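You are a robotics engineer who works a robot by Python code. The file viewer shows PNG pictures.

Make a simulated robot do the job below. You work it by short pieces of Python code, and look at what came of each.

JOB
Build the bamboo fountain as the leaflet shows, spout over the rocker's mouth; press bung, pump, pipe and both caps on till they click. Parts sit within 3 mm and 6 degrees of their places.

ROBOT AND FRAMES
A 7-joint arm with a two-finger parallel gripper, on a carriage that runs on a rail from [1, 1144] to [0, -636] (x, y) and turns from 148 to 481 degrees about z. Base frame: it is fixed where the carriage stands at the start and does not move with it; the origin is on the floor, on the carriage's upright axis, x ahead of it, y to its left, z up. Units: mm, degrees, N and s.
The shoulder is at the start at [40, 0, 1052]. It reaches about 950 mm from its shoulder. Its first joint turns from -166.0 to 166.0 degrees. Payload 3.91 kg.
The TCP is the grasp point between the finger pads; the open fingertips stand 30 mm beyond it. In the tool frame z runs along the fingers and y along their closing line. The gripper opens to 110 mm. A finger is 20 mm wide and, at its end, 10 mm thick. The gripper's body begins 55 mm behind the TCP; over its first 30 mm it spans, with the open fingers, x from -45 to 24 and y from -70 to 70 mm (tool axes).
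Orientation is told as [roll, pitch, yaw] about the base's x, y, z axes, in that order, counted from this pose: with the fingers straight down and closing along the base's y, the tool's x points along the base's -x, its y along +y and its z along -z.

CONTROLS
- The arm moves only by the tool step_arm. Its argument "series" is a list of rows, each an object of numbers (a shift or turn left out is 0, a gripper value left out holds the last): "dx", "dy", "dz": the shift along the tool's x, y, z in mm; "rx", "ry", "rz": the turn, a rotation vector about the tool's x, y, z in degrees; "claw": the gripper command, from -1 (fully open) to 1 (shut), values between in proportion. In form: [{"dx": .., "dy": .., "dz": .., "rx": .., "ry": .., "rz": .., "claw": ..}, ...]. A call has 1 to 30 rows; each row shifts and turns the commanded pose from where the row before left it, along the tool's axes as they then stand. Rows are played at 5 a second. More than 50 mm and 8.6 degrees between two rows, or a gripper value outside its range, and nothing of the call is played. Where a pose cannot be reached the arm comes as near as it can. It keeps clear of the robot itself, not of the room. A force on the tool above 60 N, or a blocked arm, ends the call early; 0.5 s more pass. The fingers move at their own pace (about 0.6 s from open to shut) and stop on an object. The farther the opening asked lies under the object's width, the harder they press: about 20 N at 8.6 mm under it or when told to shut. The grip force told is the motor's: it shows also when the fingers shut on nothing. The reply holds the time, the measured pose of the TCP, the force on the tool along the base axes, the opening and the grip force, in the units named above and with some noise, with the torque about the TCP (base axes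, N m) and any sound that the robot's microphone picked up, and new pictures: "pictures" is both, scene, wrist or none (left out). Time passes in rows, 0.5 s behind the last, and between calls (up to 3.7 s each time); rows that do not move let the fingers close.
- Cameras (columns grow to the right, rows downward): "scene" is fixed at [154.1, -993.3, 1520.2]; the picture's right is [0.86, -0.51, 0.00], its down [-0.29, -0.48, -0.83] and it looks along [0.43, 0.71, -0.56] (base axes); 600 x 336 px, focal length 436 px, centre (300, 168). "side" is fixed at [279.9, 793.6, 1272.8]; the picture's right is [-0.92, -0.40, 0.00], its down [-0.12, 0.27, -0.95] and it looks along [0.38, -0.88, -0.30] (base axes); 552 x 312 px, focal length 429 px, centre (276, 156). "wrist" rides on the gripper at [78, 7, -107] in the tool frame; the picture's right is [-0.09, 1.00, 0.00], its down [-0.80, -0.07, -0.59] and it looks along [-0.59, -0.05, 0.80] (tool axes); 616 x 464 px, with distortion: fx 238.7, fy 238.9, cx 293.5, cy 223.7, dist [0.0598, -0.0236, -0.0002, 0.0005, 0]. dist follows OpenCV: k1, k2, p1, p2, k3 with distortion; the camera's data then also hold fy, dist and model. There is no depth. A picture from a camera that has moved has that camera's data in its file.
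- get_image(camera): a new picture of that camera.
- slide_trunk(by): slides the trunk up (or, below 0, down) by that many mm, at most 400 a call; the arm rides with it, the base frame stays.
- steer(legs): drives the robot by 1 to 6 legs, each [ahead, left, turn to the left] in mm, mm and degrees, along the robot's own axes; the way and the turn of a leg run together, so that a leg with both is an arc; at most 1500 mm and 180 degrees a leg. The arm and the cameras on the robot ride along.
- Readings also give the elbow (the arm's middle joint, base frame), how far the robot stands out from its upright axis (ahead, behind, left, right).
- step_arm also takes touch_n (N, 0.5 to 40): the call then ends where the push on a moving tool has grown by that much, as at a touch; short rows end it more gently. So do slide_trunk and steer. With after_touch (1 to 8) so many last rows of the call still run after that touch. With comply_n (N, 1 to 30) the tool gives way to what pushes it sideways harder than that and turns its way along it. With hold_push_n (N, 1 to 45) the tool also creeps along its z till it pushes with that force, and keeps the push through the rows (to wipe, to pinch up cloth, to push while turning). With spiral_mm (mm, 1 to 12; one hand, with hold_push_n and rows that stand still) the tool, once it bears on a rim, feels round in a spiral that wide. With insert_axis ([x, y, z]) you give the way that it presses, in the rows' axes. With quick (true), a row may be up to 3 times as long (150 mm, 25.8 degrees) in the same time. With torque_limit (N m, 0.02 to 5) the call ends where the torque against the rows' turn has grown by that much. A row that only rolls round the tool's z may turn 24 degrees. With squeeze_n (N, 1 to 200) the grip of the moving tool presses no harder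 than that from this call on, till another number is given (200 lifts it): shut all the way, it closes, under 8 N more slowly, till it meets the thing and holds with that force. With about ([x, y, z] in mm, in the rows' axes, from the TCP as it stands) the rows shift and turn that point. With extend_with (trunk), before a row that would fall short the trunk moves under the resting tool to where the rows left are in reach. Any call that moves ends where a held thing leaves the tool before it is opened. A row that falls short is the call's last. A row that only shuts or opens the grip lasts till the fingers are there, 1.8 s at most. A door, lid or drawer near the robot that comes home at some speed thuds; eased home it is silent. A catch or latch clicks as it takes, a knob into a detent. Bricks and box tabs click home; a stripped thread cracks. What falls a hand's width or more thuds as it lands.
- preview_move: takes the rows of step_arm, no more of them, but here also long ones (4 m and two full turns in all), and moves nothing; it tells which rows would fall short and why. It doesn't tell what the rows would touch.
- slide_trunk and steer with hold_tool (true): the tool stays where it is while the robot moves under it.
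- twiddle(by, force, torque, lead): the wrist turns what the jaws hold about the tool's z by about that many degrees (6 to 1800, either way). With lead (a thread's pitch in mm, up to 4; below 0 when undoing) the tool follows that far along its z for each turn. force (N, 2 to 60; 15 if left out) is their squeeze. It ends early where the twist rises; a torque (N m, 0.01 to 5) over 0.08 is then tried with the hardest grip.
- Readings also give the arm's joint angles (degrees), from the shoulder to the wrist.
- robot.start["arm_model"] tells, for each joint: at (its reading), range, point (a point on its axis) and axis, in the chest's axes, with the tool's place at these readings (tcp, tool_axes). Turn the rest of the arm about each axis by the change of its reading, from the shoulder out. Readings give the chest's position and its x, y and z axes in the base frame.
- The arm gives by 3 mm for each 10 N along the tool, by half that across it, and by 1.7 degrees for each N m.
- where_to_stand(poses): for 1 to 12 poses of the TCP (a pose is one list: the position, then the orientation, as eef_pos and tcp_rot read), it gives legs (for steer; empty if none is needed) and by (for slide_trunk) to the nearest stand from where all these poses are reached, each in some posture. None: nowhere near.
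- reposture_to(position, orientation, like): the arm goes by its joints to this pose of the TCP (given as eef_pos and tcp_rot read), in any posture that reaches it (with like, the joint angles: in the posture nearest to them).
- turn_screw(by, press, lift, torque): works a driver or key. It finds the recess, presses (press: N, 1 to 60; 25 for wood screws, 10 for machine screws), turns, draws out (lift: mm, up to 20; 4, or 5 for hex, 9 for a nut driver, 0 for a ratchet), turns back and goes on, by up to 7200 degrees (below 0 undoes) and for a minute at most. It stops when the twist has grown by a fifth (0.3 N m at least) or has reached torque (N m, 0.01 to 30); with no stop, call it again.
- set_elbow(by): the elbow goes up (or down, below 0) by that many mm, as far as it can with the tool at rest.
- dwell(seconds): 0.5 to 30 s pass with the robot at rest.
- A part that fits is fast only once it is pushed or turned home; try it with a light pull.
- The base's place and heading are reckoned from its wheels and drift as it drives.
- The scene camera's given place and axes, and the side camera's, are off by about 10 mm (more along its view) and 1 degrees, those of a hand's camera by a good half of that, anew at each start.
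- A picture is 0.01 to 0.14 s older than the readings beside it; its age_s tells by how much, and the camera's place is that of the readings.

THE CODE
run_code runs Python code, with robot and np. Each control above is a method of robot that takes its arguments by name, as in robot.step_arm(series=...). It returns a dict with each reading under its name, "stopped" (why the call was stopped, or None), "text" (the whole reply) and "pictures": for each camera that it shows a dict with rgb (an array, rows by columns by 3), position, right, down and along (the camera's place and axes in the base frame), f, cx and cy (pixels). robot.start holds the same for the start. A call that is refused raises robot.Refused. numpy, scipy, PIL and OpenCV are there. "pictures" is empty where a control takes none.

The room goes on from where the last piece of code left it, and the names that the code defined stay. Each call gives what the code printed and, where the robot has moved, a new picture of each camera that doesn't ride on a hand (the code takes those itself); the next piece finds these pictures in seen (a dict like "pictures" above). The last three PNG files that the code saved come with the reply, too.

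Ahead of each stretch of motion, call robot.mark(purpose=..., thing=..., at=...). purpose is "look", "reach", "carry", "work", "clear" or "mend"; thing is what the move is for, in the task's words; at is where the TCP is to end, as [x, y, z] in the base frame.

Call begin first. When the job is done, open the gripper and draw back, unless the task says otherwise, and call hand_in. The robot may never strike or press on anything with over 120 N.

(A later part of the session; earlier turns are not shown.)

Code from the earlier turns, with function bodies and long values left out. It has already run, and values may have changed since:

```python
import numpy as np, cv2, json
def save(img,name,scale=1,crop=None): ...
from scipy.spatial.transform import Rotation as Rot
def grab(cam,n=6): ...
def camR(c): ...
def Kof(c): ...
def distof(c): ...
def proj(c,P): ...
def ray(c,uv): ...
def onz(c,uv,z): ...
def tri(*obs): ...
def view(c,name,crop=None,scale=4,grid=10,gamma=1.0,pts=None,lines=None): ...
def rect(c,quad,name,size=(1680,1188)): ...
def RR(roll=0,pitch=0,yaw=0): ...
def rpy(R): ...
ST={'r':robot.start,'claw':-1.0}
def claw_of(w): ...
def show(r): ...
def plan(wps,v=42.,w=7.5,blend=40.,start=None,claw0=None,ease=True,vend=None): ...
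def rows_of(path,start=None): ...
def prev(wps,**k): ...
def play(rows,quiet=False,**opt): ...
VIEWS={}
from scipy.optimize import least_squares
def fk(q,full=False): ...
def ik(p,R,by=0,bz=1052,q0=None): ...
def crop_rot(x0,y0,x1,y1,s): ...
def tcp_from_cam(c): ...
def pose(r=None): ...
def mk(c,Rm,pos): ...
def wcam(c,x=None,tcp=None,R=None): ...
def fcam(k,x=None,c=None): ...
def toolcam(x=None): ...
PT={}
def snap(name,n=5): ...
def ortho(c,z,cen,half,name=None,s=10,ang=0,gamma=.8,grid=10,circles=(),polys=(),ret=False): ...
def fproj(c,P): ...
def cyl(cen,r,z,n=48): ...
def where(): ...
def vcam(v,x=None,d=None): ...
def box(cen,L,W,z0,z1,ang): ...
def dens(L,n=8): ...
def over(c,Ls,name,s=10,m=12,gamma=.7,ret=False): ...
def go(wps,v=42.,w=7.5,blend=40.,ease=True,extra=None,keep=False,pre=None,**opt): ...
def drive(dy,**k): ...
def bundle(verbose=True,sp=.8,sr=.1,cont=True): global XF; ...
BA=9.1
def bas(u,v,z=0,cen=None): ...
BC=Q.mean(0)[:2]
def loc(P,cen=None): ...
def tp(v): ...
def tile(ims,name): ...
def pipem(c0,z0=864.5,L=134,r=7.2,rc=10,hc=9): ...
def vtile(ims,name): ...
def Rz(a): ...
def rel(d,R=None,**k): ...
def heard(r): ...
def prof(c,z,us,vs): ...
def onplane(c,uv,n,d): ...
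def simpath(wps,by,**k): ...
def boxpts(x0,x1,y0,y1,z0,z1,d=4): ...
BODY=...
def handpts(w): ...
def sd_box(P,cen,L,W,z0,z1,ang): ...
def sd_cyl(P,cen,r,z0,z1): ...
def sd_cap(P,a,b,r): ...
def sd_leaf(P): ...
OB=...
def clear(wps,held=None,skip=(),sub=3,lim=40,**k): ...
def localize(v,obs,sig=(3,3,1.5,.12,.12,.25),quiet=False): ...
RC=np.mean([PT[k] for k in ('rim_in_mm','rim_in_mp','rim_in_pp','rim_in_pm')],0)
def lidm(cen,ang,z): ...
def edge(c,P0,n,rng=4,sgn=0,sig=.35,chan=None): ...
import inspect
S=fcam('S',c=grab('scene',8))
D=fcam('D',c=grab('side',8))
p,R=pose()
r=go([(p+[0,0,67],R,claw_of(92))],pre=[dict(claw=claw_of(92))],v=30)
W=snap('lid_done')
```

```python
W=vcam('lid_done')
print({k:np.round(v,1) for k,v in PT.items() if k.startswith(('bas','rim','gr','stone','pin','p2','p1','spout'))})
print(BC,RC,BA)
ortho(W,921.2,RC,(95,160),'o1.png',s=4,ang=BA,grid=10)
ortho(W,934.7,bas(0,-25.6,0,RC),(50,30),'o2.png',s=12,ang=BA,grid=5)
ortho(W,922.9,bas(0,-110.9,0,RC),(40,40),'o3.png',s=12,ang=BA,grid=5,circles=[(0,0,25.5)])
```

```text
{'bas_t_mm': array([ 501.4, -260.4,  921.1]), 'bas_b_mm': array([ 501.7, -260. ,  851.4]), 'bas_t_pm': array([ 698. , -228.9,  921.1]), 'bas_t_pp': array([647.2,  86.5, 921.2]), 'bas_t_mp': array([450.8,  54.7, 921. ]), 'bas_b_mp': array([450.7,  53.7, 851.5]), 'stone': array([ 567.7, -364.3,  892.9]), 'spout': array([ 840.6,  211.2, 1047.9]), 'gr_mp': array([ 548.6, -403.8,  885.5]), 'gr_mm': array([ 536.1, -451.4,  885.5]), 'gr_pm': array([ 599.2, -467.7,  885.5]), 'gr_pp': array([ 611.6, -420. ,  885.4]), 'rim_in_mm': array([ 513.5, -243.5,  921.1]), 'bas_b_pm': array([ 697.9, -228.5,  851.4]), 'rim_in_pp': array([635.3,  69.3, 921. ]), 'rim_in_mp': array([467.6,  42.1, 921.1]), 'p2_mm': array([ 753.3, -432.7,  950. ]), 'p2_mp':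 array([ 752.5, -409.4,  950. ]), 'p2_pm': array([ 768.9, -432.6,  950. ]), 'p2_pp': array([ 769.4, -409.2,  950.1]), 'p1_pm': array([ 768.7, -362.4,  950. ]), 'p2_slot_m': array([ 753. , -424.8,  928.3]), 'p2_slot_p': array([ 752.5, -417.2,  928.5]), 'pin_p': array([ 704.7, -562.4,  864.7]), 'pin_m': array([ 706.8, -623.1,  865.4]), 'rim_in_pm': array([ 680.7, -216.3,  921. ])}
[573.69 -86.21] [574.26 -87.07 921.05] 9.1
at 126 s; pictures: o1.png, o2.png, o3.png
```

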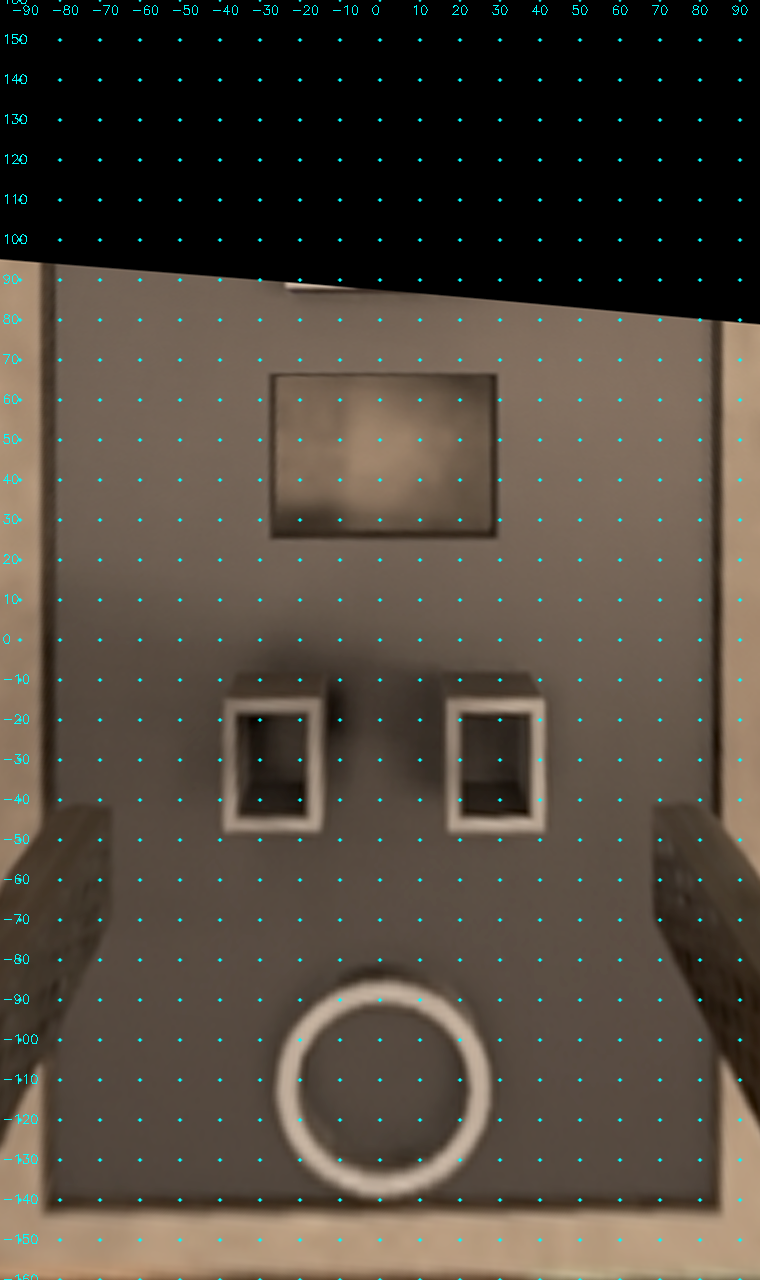

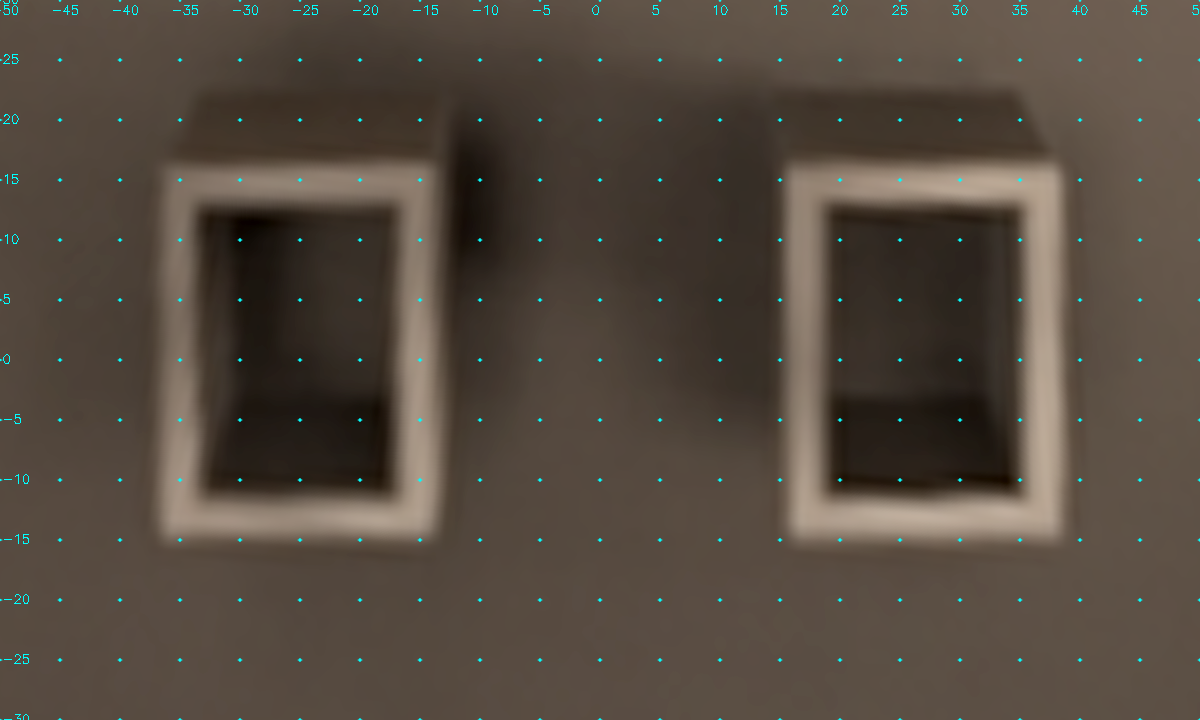

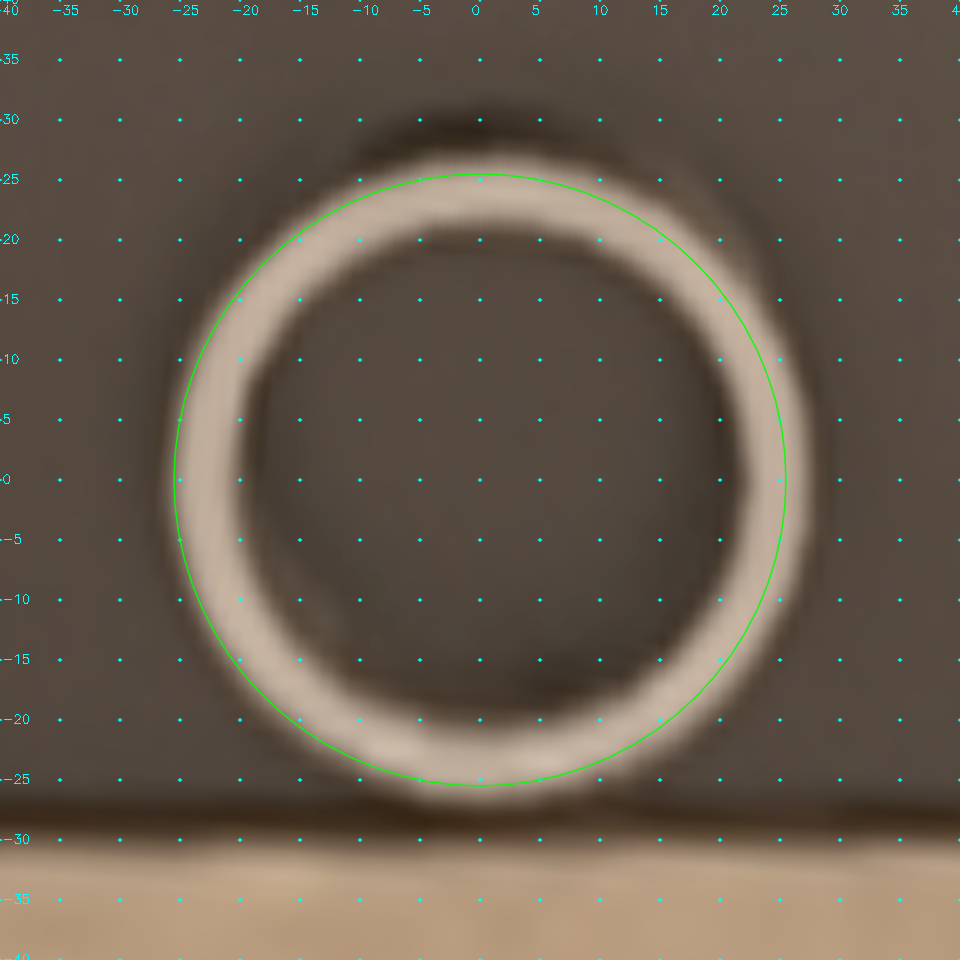

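```python
robot.mark(purpose='reach',thing='stone',at=[568.,-364.,905.])
r=drive(-268)
W=snap('stone0'); view(W,'w.png',None,2,grid=50)
print(tp('stone0')[0],rpy(tp('stone0')[1]))
```

```text
stopped: None | eef_pos=[577.2, -374.7, 1014.1] tcp_rot=[0.2, -0.1, -80.8] contact_force=[-0.6, -0.8, 1.3] ft_torque=[0.03, -0.01, -0.01] grip_width=91.6 grip_force=0.0 joint angles=[-1.1, 27.5, -2.1, 93.5, 1.1, 59.0, 79.5] robot x, y, heading=[-0.2, -371.2, 0.1]
[ 578.05 -375.04 1013.4 ] [  0.08   0.06 -80.85]
at 128 s; pictures: scene, side, w.png
```

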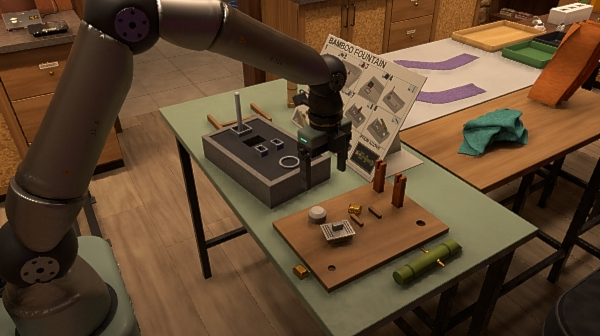

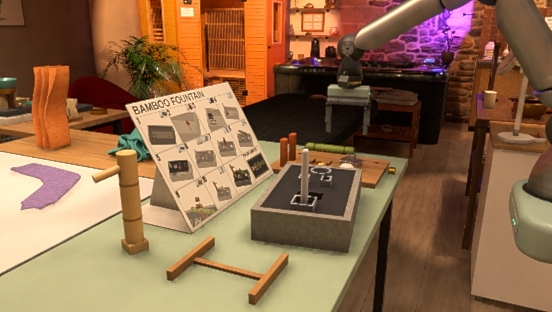

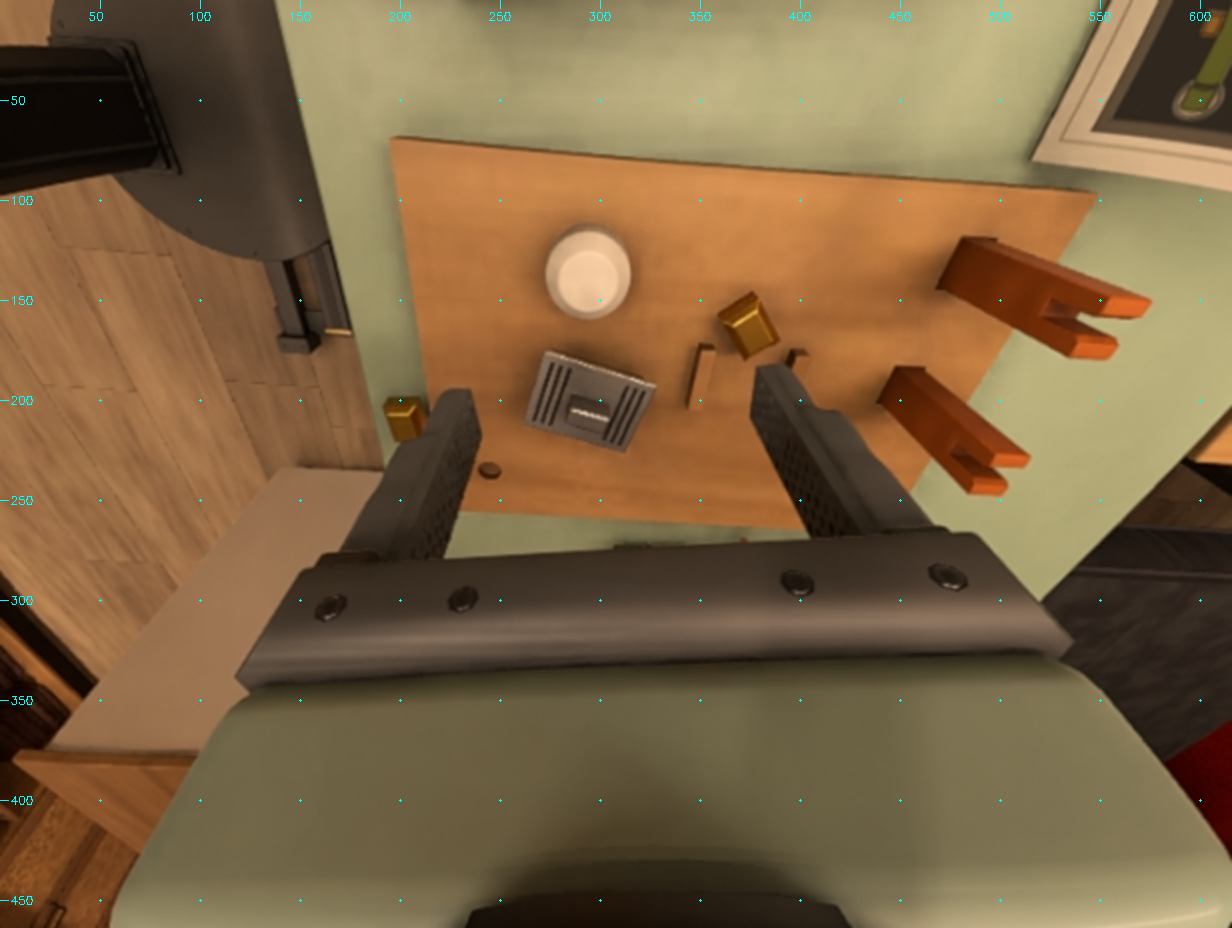

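```python
print({k:np.round(v,1) for k,v in PT.items() if k.startswith(('brd','pk'))})
W=vcam('stone0')
ks=[k for k in PT if k.startswith(('brd','pk','gr_','p2_','p1_'))]
U=fproj(W,np.array([PT[k] for k in ks]))
print(dict(zip(ks,U.round(1).tolist())))
view(W,'w1.png',(180,55,400,265),6,pts=U)
view(W,'w2.png',(400,80,600,280),6,pts=U)
S=fcam('S',c=grab('scene',10))
view(S,'s1.png',(285,190,400,290),12)
```

```text
{'brd_mp': array([ 475.2, -316.7,  864.8]), 'brd_mm': array([ 475.3, -546.6,  864.8]), 'brd_pm': array([ 805.2, -546.7,  864.7]), 'brd_hole': array([ 510.1, -506.5,  864.7]), 'brd_bot_mm': array([ 475.3, -546.2,  851.4]), 'brd_bot_mp': array([ 475. , -317.4,  851.3]), 'pk2_mm': array([ 751.7, -434. ,  864.8]), 'pk2_mp': array([ 751.6, -407.8,  864.8]), 'pk2_pm': array([ 769.6, -434.4,  864.8]), 'pk1_mm': array([ 751.8, -363.7,  864.8]), 'pk1_mp': array([ 751.5, -337.5,  864.8]), 'pk1_pm': array([ 769.6, -363.9,  864.8])}
{'brd_mp': [194.0, 69.4], 'brd_mm': [221.8, 255.1], 'brd_pm': [440.6, 267.7], 'brd_hole': [244.3, 235.4], 'gr_mp': [272.2, 175.5], 'gr_mm': [261.0, 211.7], 'gr_pm': [311.9, 225.8], 'gr_pp': [327.8, 192.6], 'brd_bot_mm': [223.9, 248.8], 'brd_bot_mp': [198.7, 69.2], 'pk2_mm': [437.3, 201.4], 'pk2_mp': [447.0, 182.1], 'pk2_pm': [451.7, 202.6], 'pk1_mm': [466.6, 143.9], 'pk1_mp': [480.0, 117.2], 'pk1_pm': [483.4, 145.1], 'p2_mm': [483.8, 246.8], 'p2_mp': [497.3, 227.0], 'p2_pm': [500.5, 247.8], 'p2_pp': [516.6, 228.0], 'p1_pm': [553.4, 179.3], 'p2_slot_m': [473.7, 226.3], 'p2_slot_p': [477.3, 220.1]}
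at 128 s; pictures: w1.png, w2.png, s1.png
```

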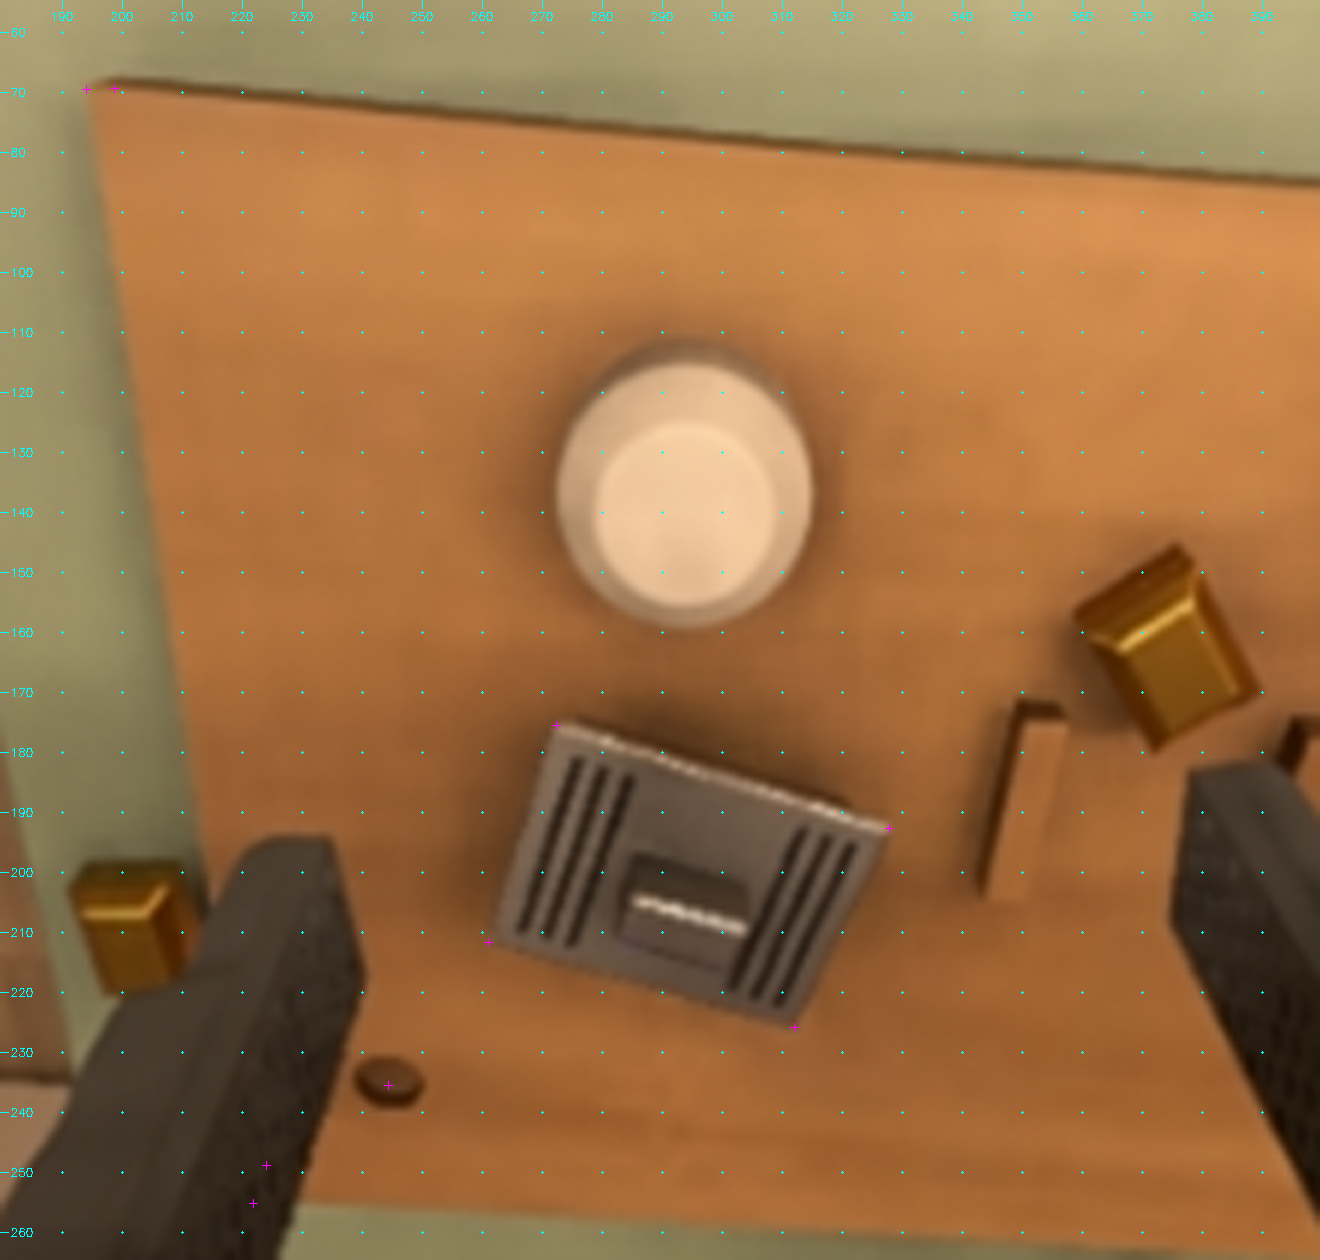

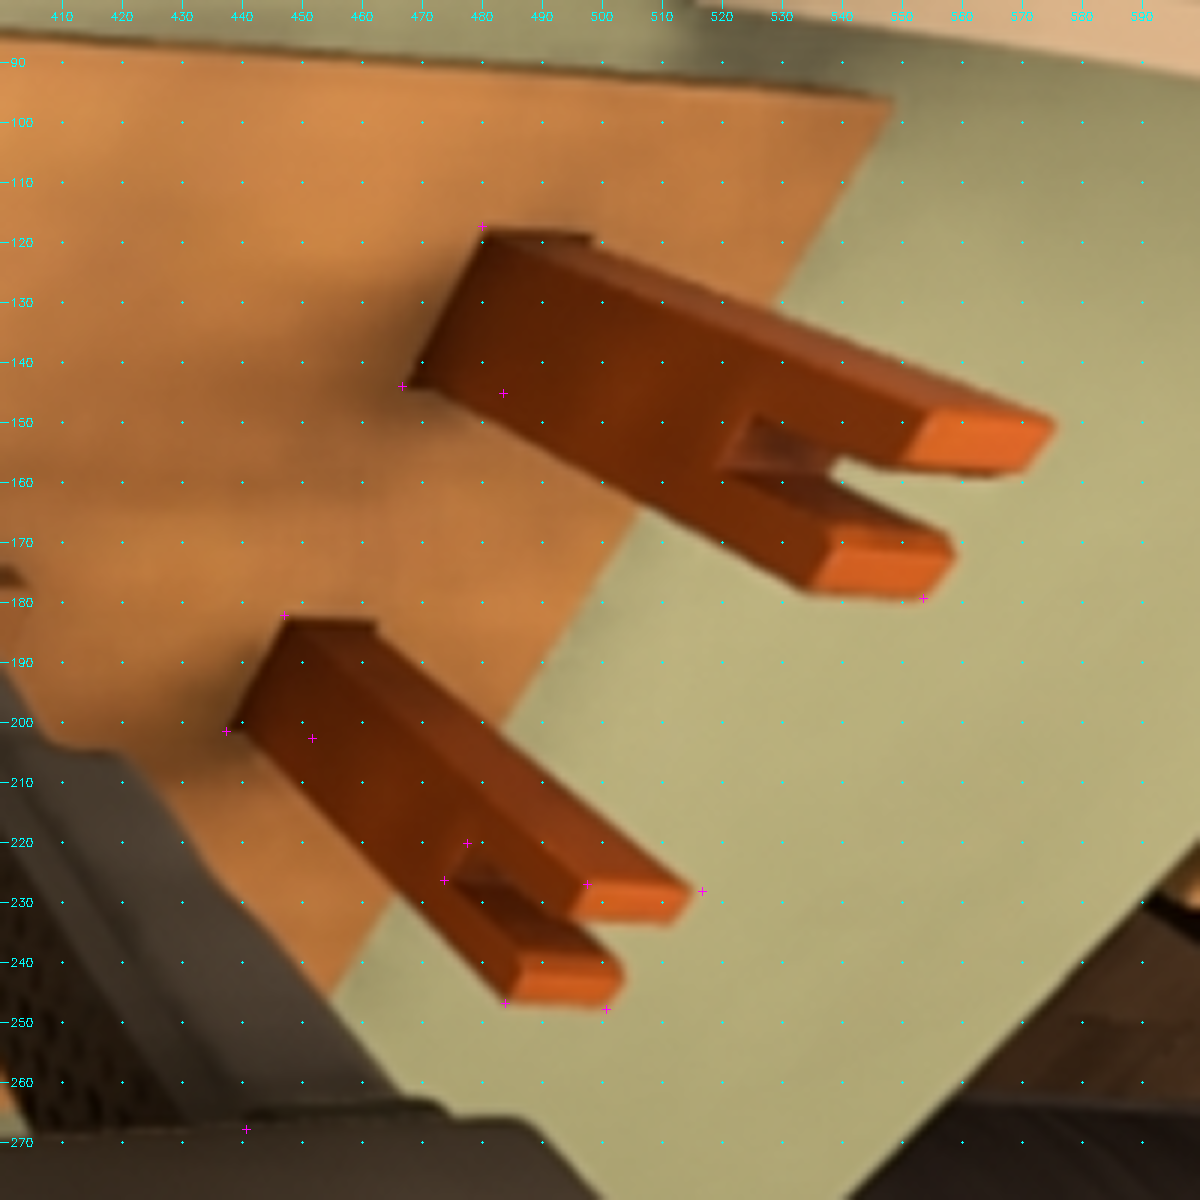

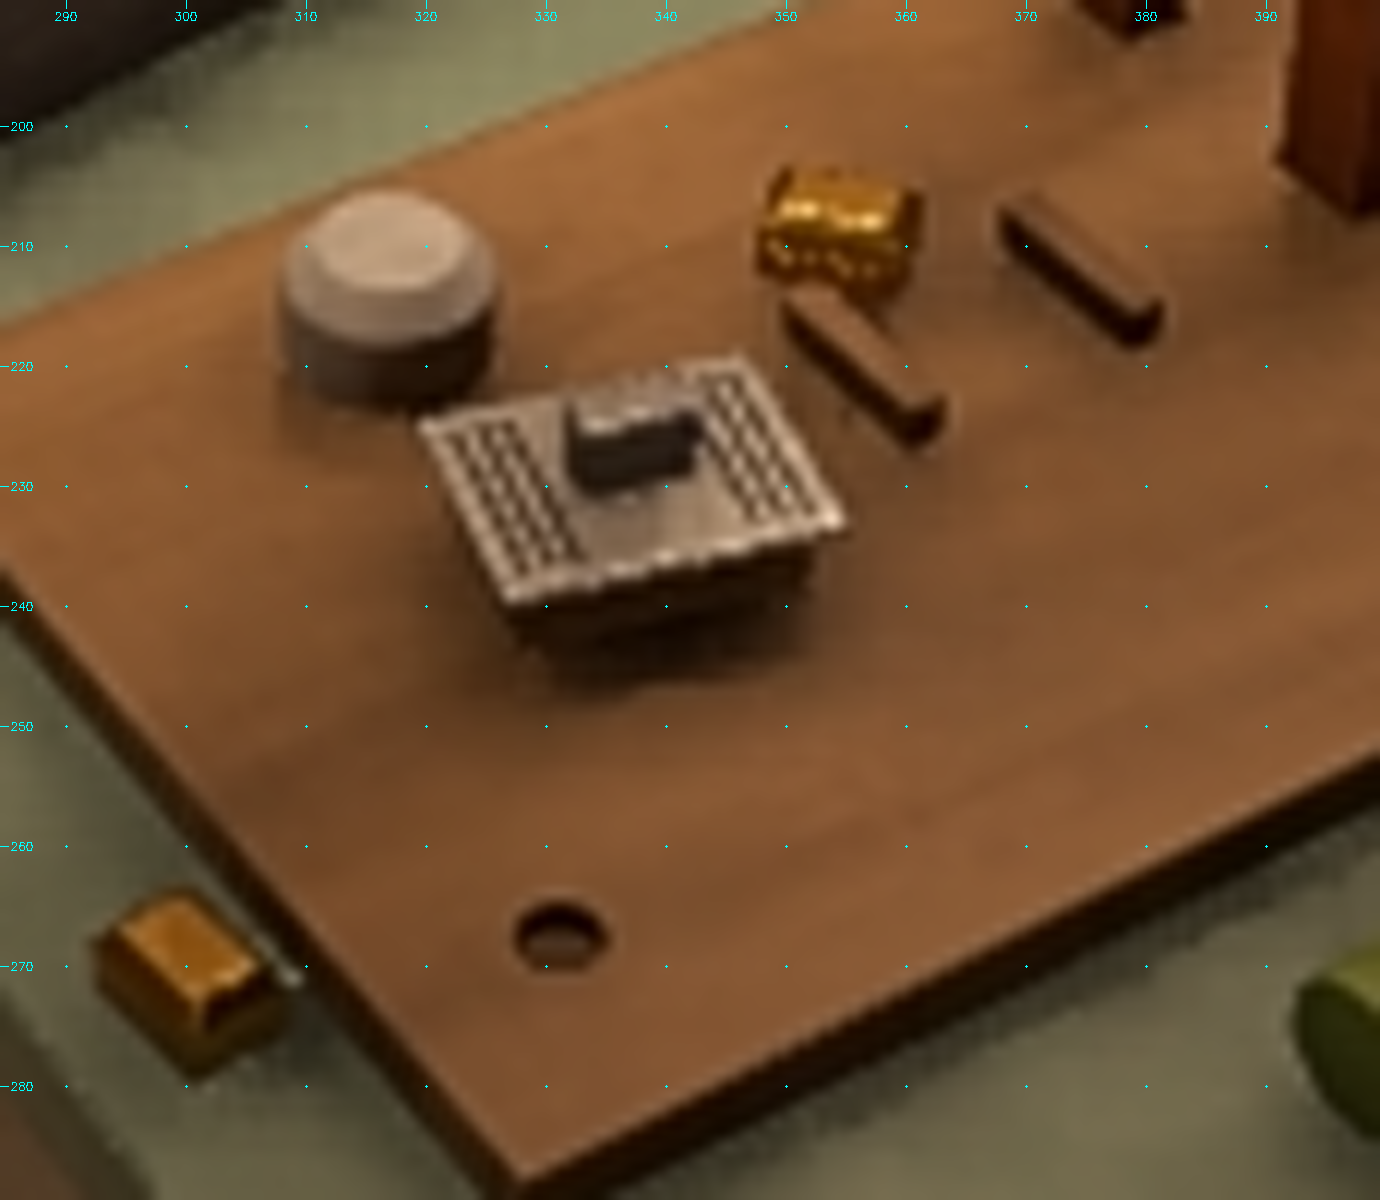

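```python
W=localize('stone0',[('brd_mp',(194.3,69.3)),('brd_hole',(244.5,235.0)),('pk2_mm',(437.5,201.4)),('pk2_mp',(447.2,182.6)),('pk1_mm',(466.8,144.2)),('pk1_mp',(480.3,117.8)),('gr_mp',(272.2,175.3)),('gr_pp',(327.8,192.6)),('gr_mm',(261.5,211.7)),('gr_pm',(311.9,225.8))])
def circ(c,r,z,n=48):
    a=np.linspace(0,2*np.pi,n+1);return np.c_[c[0]+r*np.cos(a),c[1]+r*np.sin(a),np.full(n+1,z)]
def fitcirc(c,cen,r,z,rng=2.5,sgn=0,angs=np.arange(0,360,10),chan=None):
    P=[]
    for a in np.radians(angs):
        n=np.array([np.cos(a),np.sin(a),0]);p0=np.array([cen[0],cen[1],z])+r*n
        P.append(p0+edge(c,p0,n,rng,sgn,chan=chan)[0]*n)
    P=np.array(P);s=least_squares(lambda x:np.linalg.norm(P[:,:2]-x[:2],axis=1)-x[2],[cen[0],cen[1],r],loss='soft_l1',f_scale=.3)
    return s.x,np.std(s.fun)
for z in (890,892,893,895): print(z,fitcirc(W,(568,-364),14.7,z,sgn=-1))
for z in (881,883,885,887): print(z,fitcirc(W,(568,-364),21,z,sgn=-1,chan=(0,0,1)))
L=[circ((567.9,-364.3),21,864.8),circ((567.9,-364.3),21,884),circ((567.9,-364.3),14.7,893)]
over(W,L,'a.png',s=14);over(S,L,'b.png',s=24)
```

```text
stone0 offset [-0.14  0.12  0.05 -0.04  0.06  0.08] sd [0.38 0.35 0.33 0.11 0.1  0.07] res [ 0.1 -0.  -0.2  0.3 -0.1  0.3 -0.1 -0.3  0.   0.  -0.1 -0.3  0.3  0.1  0.2  0.1 -0.4 -0.1  0.1  0. ]
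890 (array([ 568.5 , -364.28,   14.38]), np.float64(0.066240481450843))
892 (array([ 568.46, -363.67,   14.25]), np.float64(0.0638880873580155))
893 (array([ 568.45, -363.36,   14.19]), np.float64(0.06679761025868414))
895 (array([ 568.41, -362.78,   14.09]), np.float64(0.07485841423133702))
881 (array([ 568.48, -364.65,   21.07]), np.float64(0.10144631304846269))
883 (array([ 568.44, -364.06,   20.9 ]), np.float64(0.08933549406522438))
885 (array([ 568.41, -363.47,   20.73]), np.float64(0.07911024306962222))
887 (array([ 568.38, -362.88,   20.56]), np.float64(0.07937383031637775))
at 128 s; pictures: a.png, b.png
```

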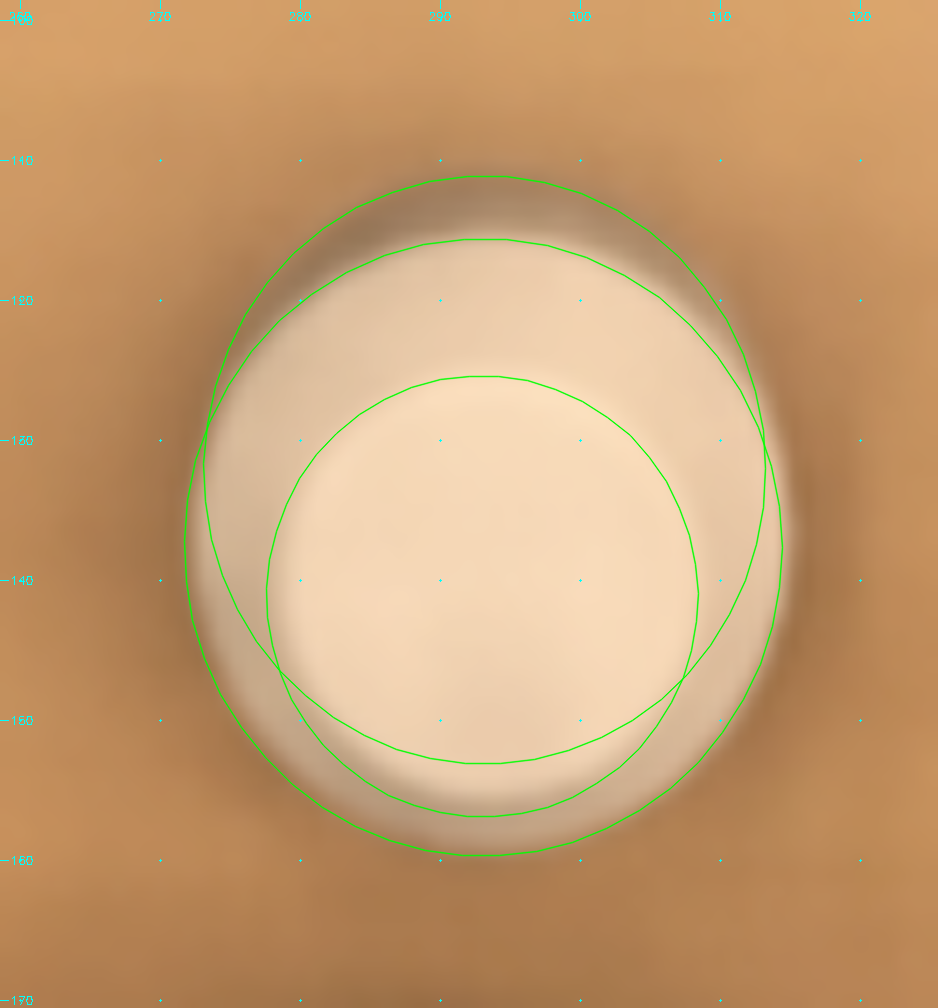

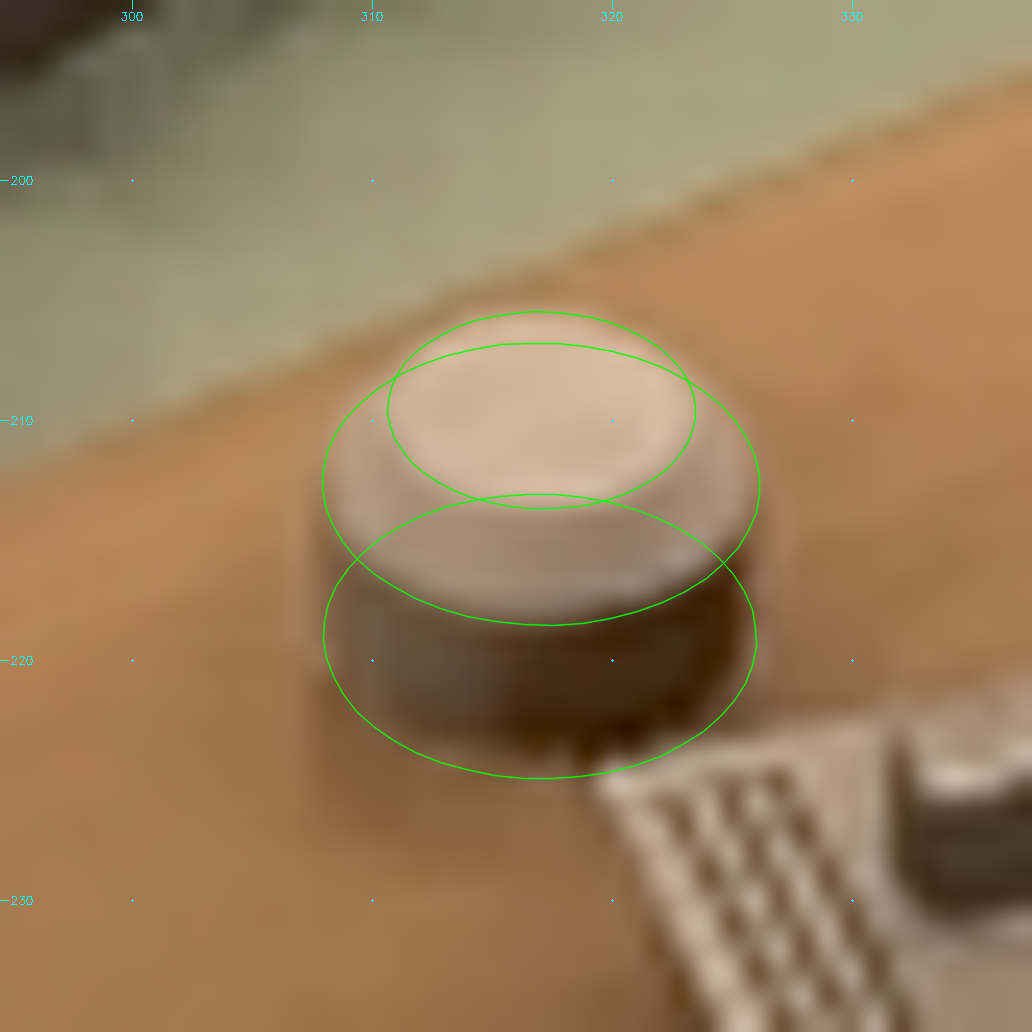

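```python
p0,R0=tp('stone0'); ST['cmd']=(p0,R0)
Rs=RR(0,0,-80.9)
STN=np.array([568.4,-363.4,903.6])
robot.mark(purpose='reach',thing='stone',at=STN.tolist())
r=go([(STN+[0,0,45],Rs,claw_of(62)),(STN,Rs,claw_of(60))],keep=True,v=32,blend=25,extra=[dict(claw=1.0)])
print(heard(r))
W=snap('stone1'); view(W,'w.png',(150,60,470,300),4,grid=20)
print(tp('stone1')[0],rpy(tp('stone1')[1]))
```

```text
stopped: None | eef_pos=[567.9, -363.9, 902.5] tcp_rot=[-0.1, 0.0, -161.5] contact_force=[0.6, -0.2, -1.0] ft_torque=[0.01, -0.01, 0.01] grip_width=40.4 grip_force=19.8 joint angles=[-14.7, 36.6, -18.7, 100.6, 15.7, 45.4, 149.8] robot x, y, heading=[-1.2, -372.7, -0.1]
   > joints allow a turn about the tool's z of: [60.0, -360.0]
[]
[ 567.17 -364.87  903.22] [  0.01   0.1  -80.67]
at 132 s; pictures: scene, side, w.png
```

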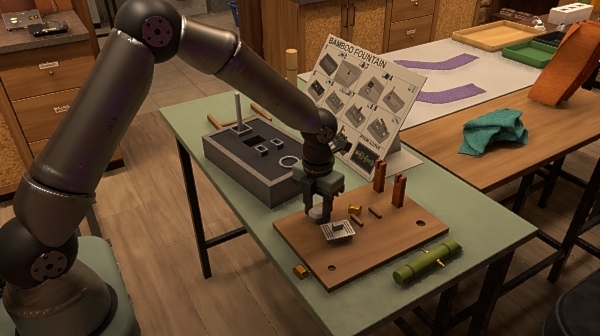

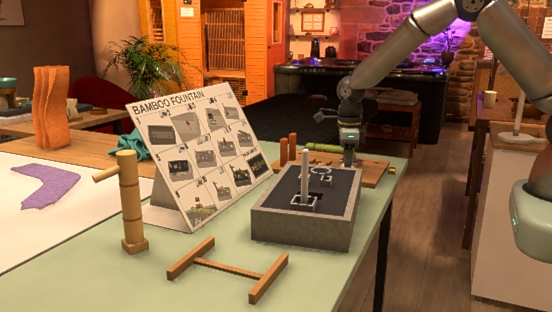

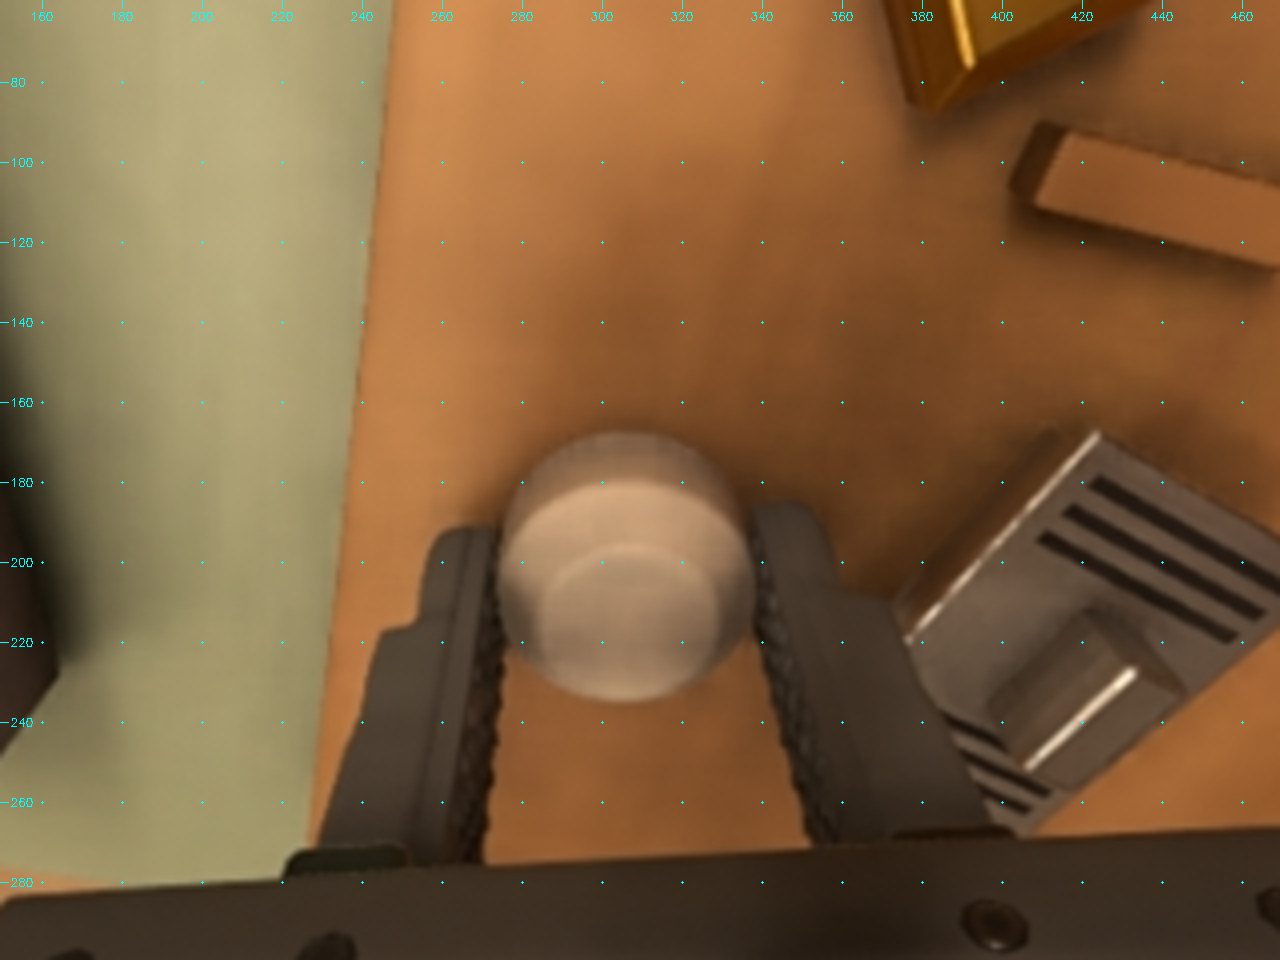

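```python
R0=np.array([[-1.,0,0],[0,1,0],[0,0,-1]])
import types
used=set()
def names(co):
    s=set(co.co_names)
    for c in co.co_consts:
        if isinstance(c,types.CodeType): s|=names(c)
    return s
G=globals()
for k,f in list(G.items()):
    if isinstance(f,types.FunctionType) and f.__globals__ is G:
        for n in names(f.__code__):
            if n in G and not callable(G[n]) and not isinstance(G[n],types.ModuleType): used.add(n)
print(sorted(used))
print(where())
W=vcam('stone1'); tpos,tR=tp('stone1')
print(fitcirc(W,(568,-364),14.2,893,sgn=0,angs=np.arange(-70,110,10)))
print(fitcirc(W,(568,-364),20.7,885,sgn=-1,angs=np.r_[np.arange(-30,70,10),np.arange(160,240,10)],chan=(0,0,1)))
L=[circ((568.4,-363.4),20.7,864.8),circ((568.4,-363.4),20.7,885),circ((568.4,-363.4),14.2,893)]
over(W,L,'a.png',s=12)
ks=[k for k in PT if k.startswith(('gr_','pk','brd'))];U=fproj(W,np.array([PT[k] for k in ks]))
view(W,'w.png',None,2,grid=50,pts=U)
```

```text
['AM', 'BA', 'BC', 'BODY', 'CAL', 'CONT', 'DP', 'FIX', 'FLINE', 'FOBS', 'Ja', 'Jp', 'Jq', 'Jr', 'MR', 'MT', 'OB', 'OBS', 'PT', 'R0', 'SIG', 'ST', 'VIEWS', 'W0', 'XF', 'ZG', 'c', 'robot']
TCP [ 567.17 -364.87  903.22] [  -0.08    0.07 -161.44]
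(array([ 567.17, -364.87,  903.22]), array([[ 0.95,  0.32,  0.  ],
       [ 0.32, -0.95,  0.  ],
       [ 0.  , -0.  , -1.  ]]))
(array([ 567.4 , -364.46,   14.33]), np.float64(0.6606140583616581))
(array([ 567.49, -364.18,   20.67]), np.float64(0.2488645981410741))
at 132 s; pictures: a.png, w.png
```

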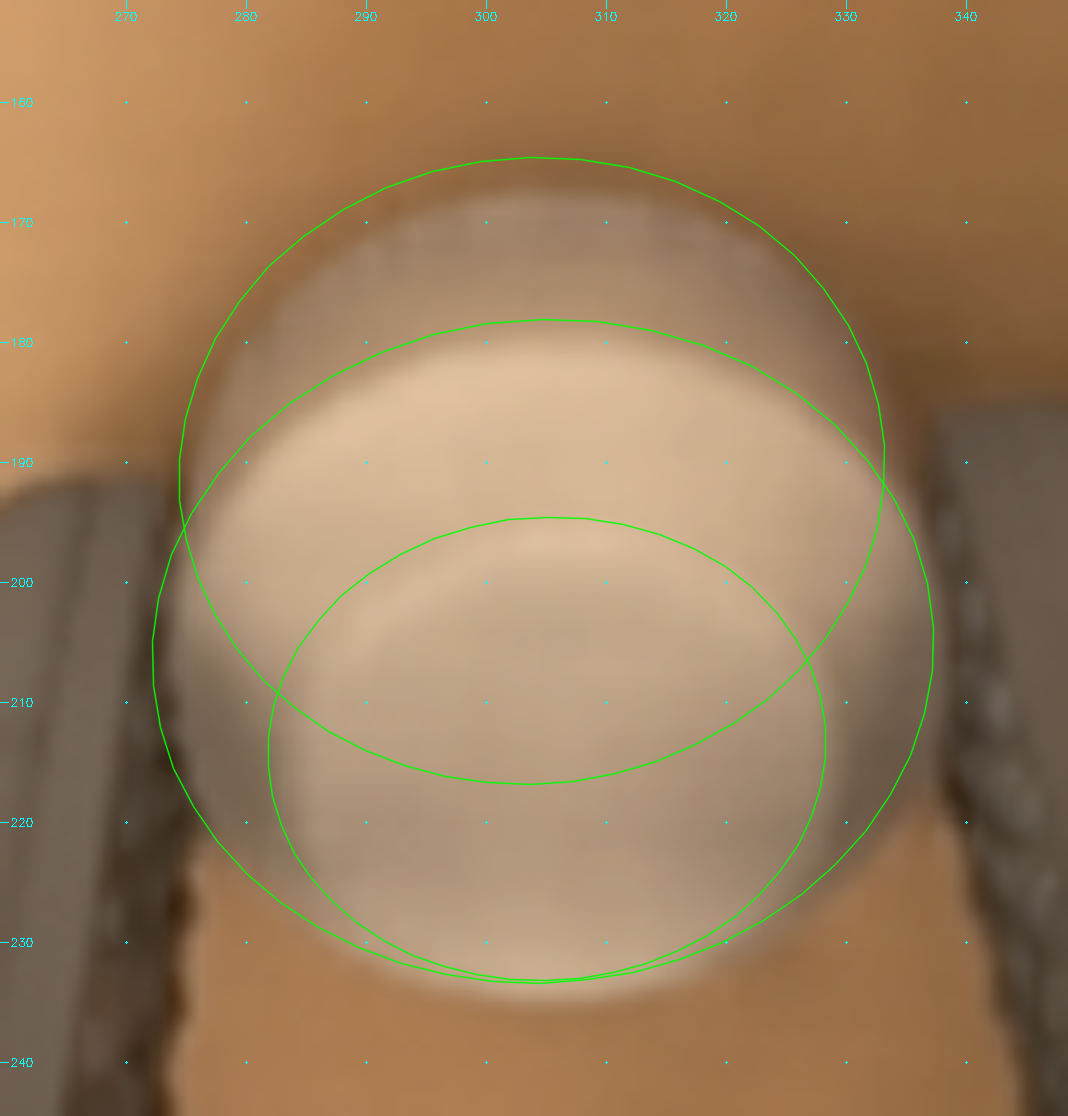

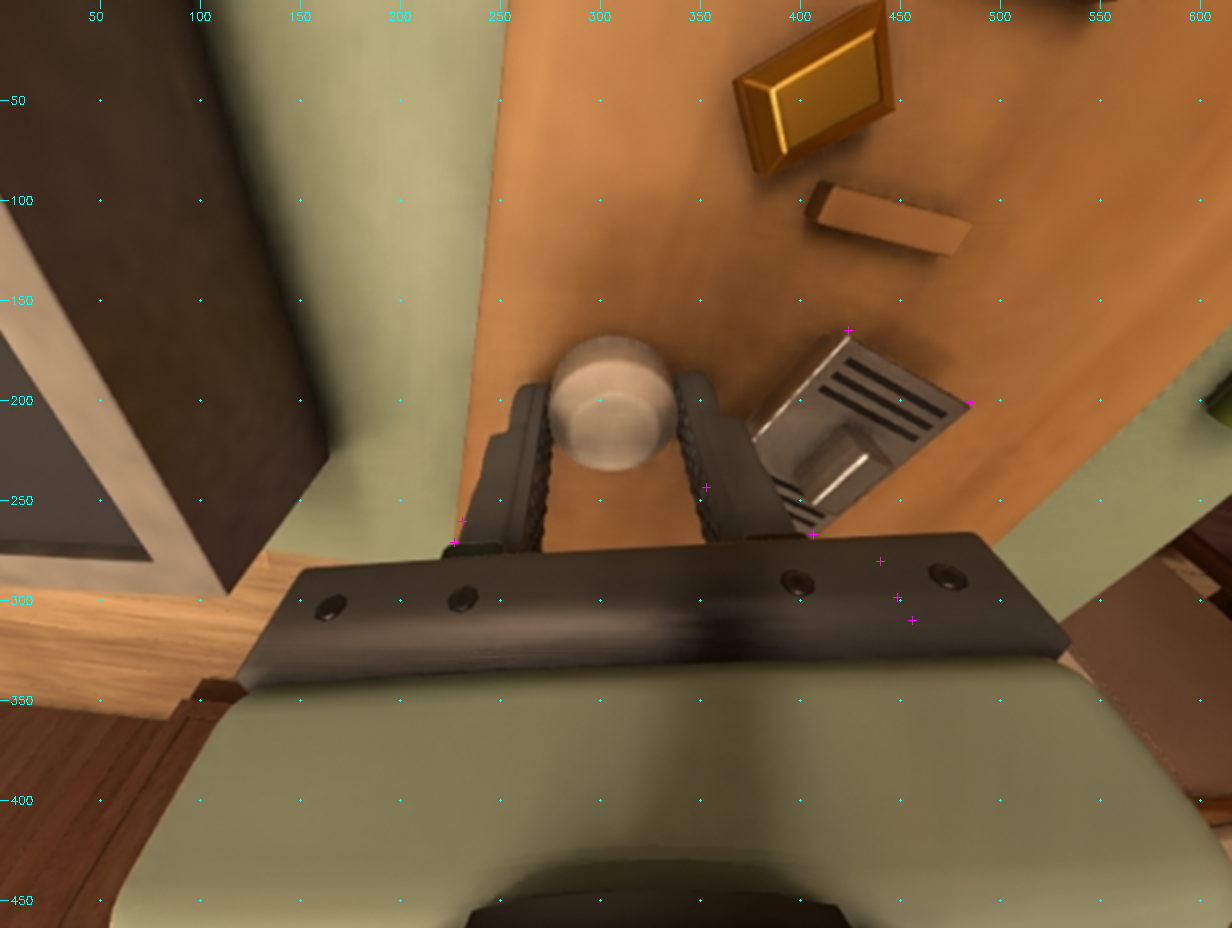

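```python
def RR(roll=0,pitch=0,yaw=0,_R=np.diag([-1.,1,-1])): return Rot.from_euler('xyz',[roll,pitch,yaw],degrees=True).as_matrix()@_R
def rpy(R,_R=np.diag([-1.,1,-1])): return Rot.from_matrix(R@_R.T).as_euler('xyz',degrees=True)
LZ=916.5
OB['lid']=lambda P:sd_box(P,RC,166,280,912,LZ,BA)
OB['socks']=lambda P:np.minimum(sd_box(P,bas(26.1,-25.6,0,RC),23.5,31.5,LZ,LZ+18.2,BA),sd_box(P,bas(-26.1,-25.6,0,RC),23.5,31.5,LZ,LZ+18.2,BA))
OB['sq']=lambda P:sd_box(P,bas(0,109.4,0,RC),47.3,47.3,LZ,LZ+14.3,BA)
OB.pop('stone')
st_t=tR.T@(np.array([567.45,-364.25,864.8])-tpos); print(st_t)
Rp=RR(0,0,-104.4)
RING=bas(0,-110.9,LZ,RC)
tgt=RING-Rp@st_t; print(tgt)
hov=tgt+[0,0,17]
wps=[(tpos+[0,0,75],RR(0,0,-148)),(hov+[0,-25,14],RR(0,0,-108)),(hov,Rp)]
held=st_t+np.vstack([circ((0,0),20.7,z,16) for z in (0,-20)])
clear(wps,held=held,skip=('board',))
robot.mark(purpose='carry',thing='stone',at=tgt.tolist())
r=go(wps,v=38,blend=45)
W=snap('stone2'); view(W,'w.png',(150,30,470,300),4,grid=20)
print(tp('stone2')[0],rpy(tp('stone2')[1]))
```

```text
[ 0.42 -0.45 38.42]
[ 592.13 -197.09  954.92]
10 rows; clearances: [(('fing', 'grate'), (10.1, 1)), (('held', 'basin'), (12.2, 10)), (('held', 'lid'), (17.0, 10)), (('held', 'table'), (18.2, 1)), (('fing', 'basin'), (20.6, 10)), (('held', 'grate'), (21.3, 1)), (('fing', 'lid'), (25.4, 10)), (('fing', 'table'), (26.7, 1))]
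stopped: None | eef_pos=[593.1, -195.9, 971.0] tcp_rot=[0.3, -0.1, -104.8] contact_force=[-0.3, 0.1, -0.3] ft_torque=[-0.03, -0.05, 0.02] grip_width=40.4 grip_force=19.9 joint angles=[-20.8, 36.2, -4.7, 86.0, 3.2, 57.6, 120.1] robot x, y, heading=[-1.2, -372.7, -0.1]
   > joints allow a turn about the tool's z of: [90.0, -330.0]
[ 593.99 -196.34  969.55] [   0.24    0.09 -104.86]
at 134 s; pictures: scene, side, w.png
```

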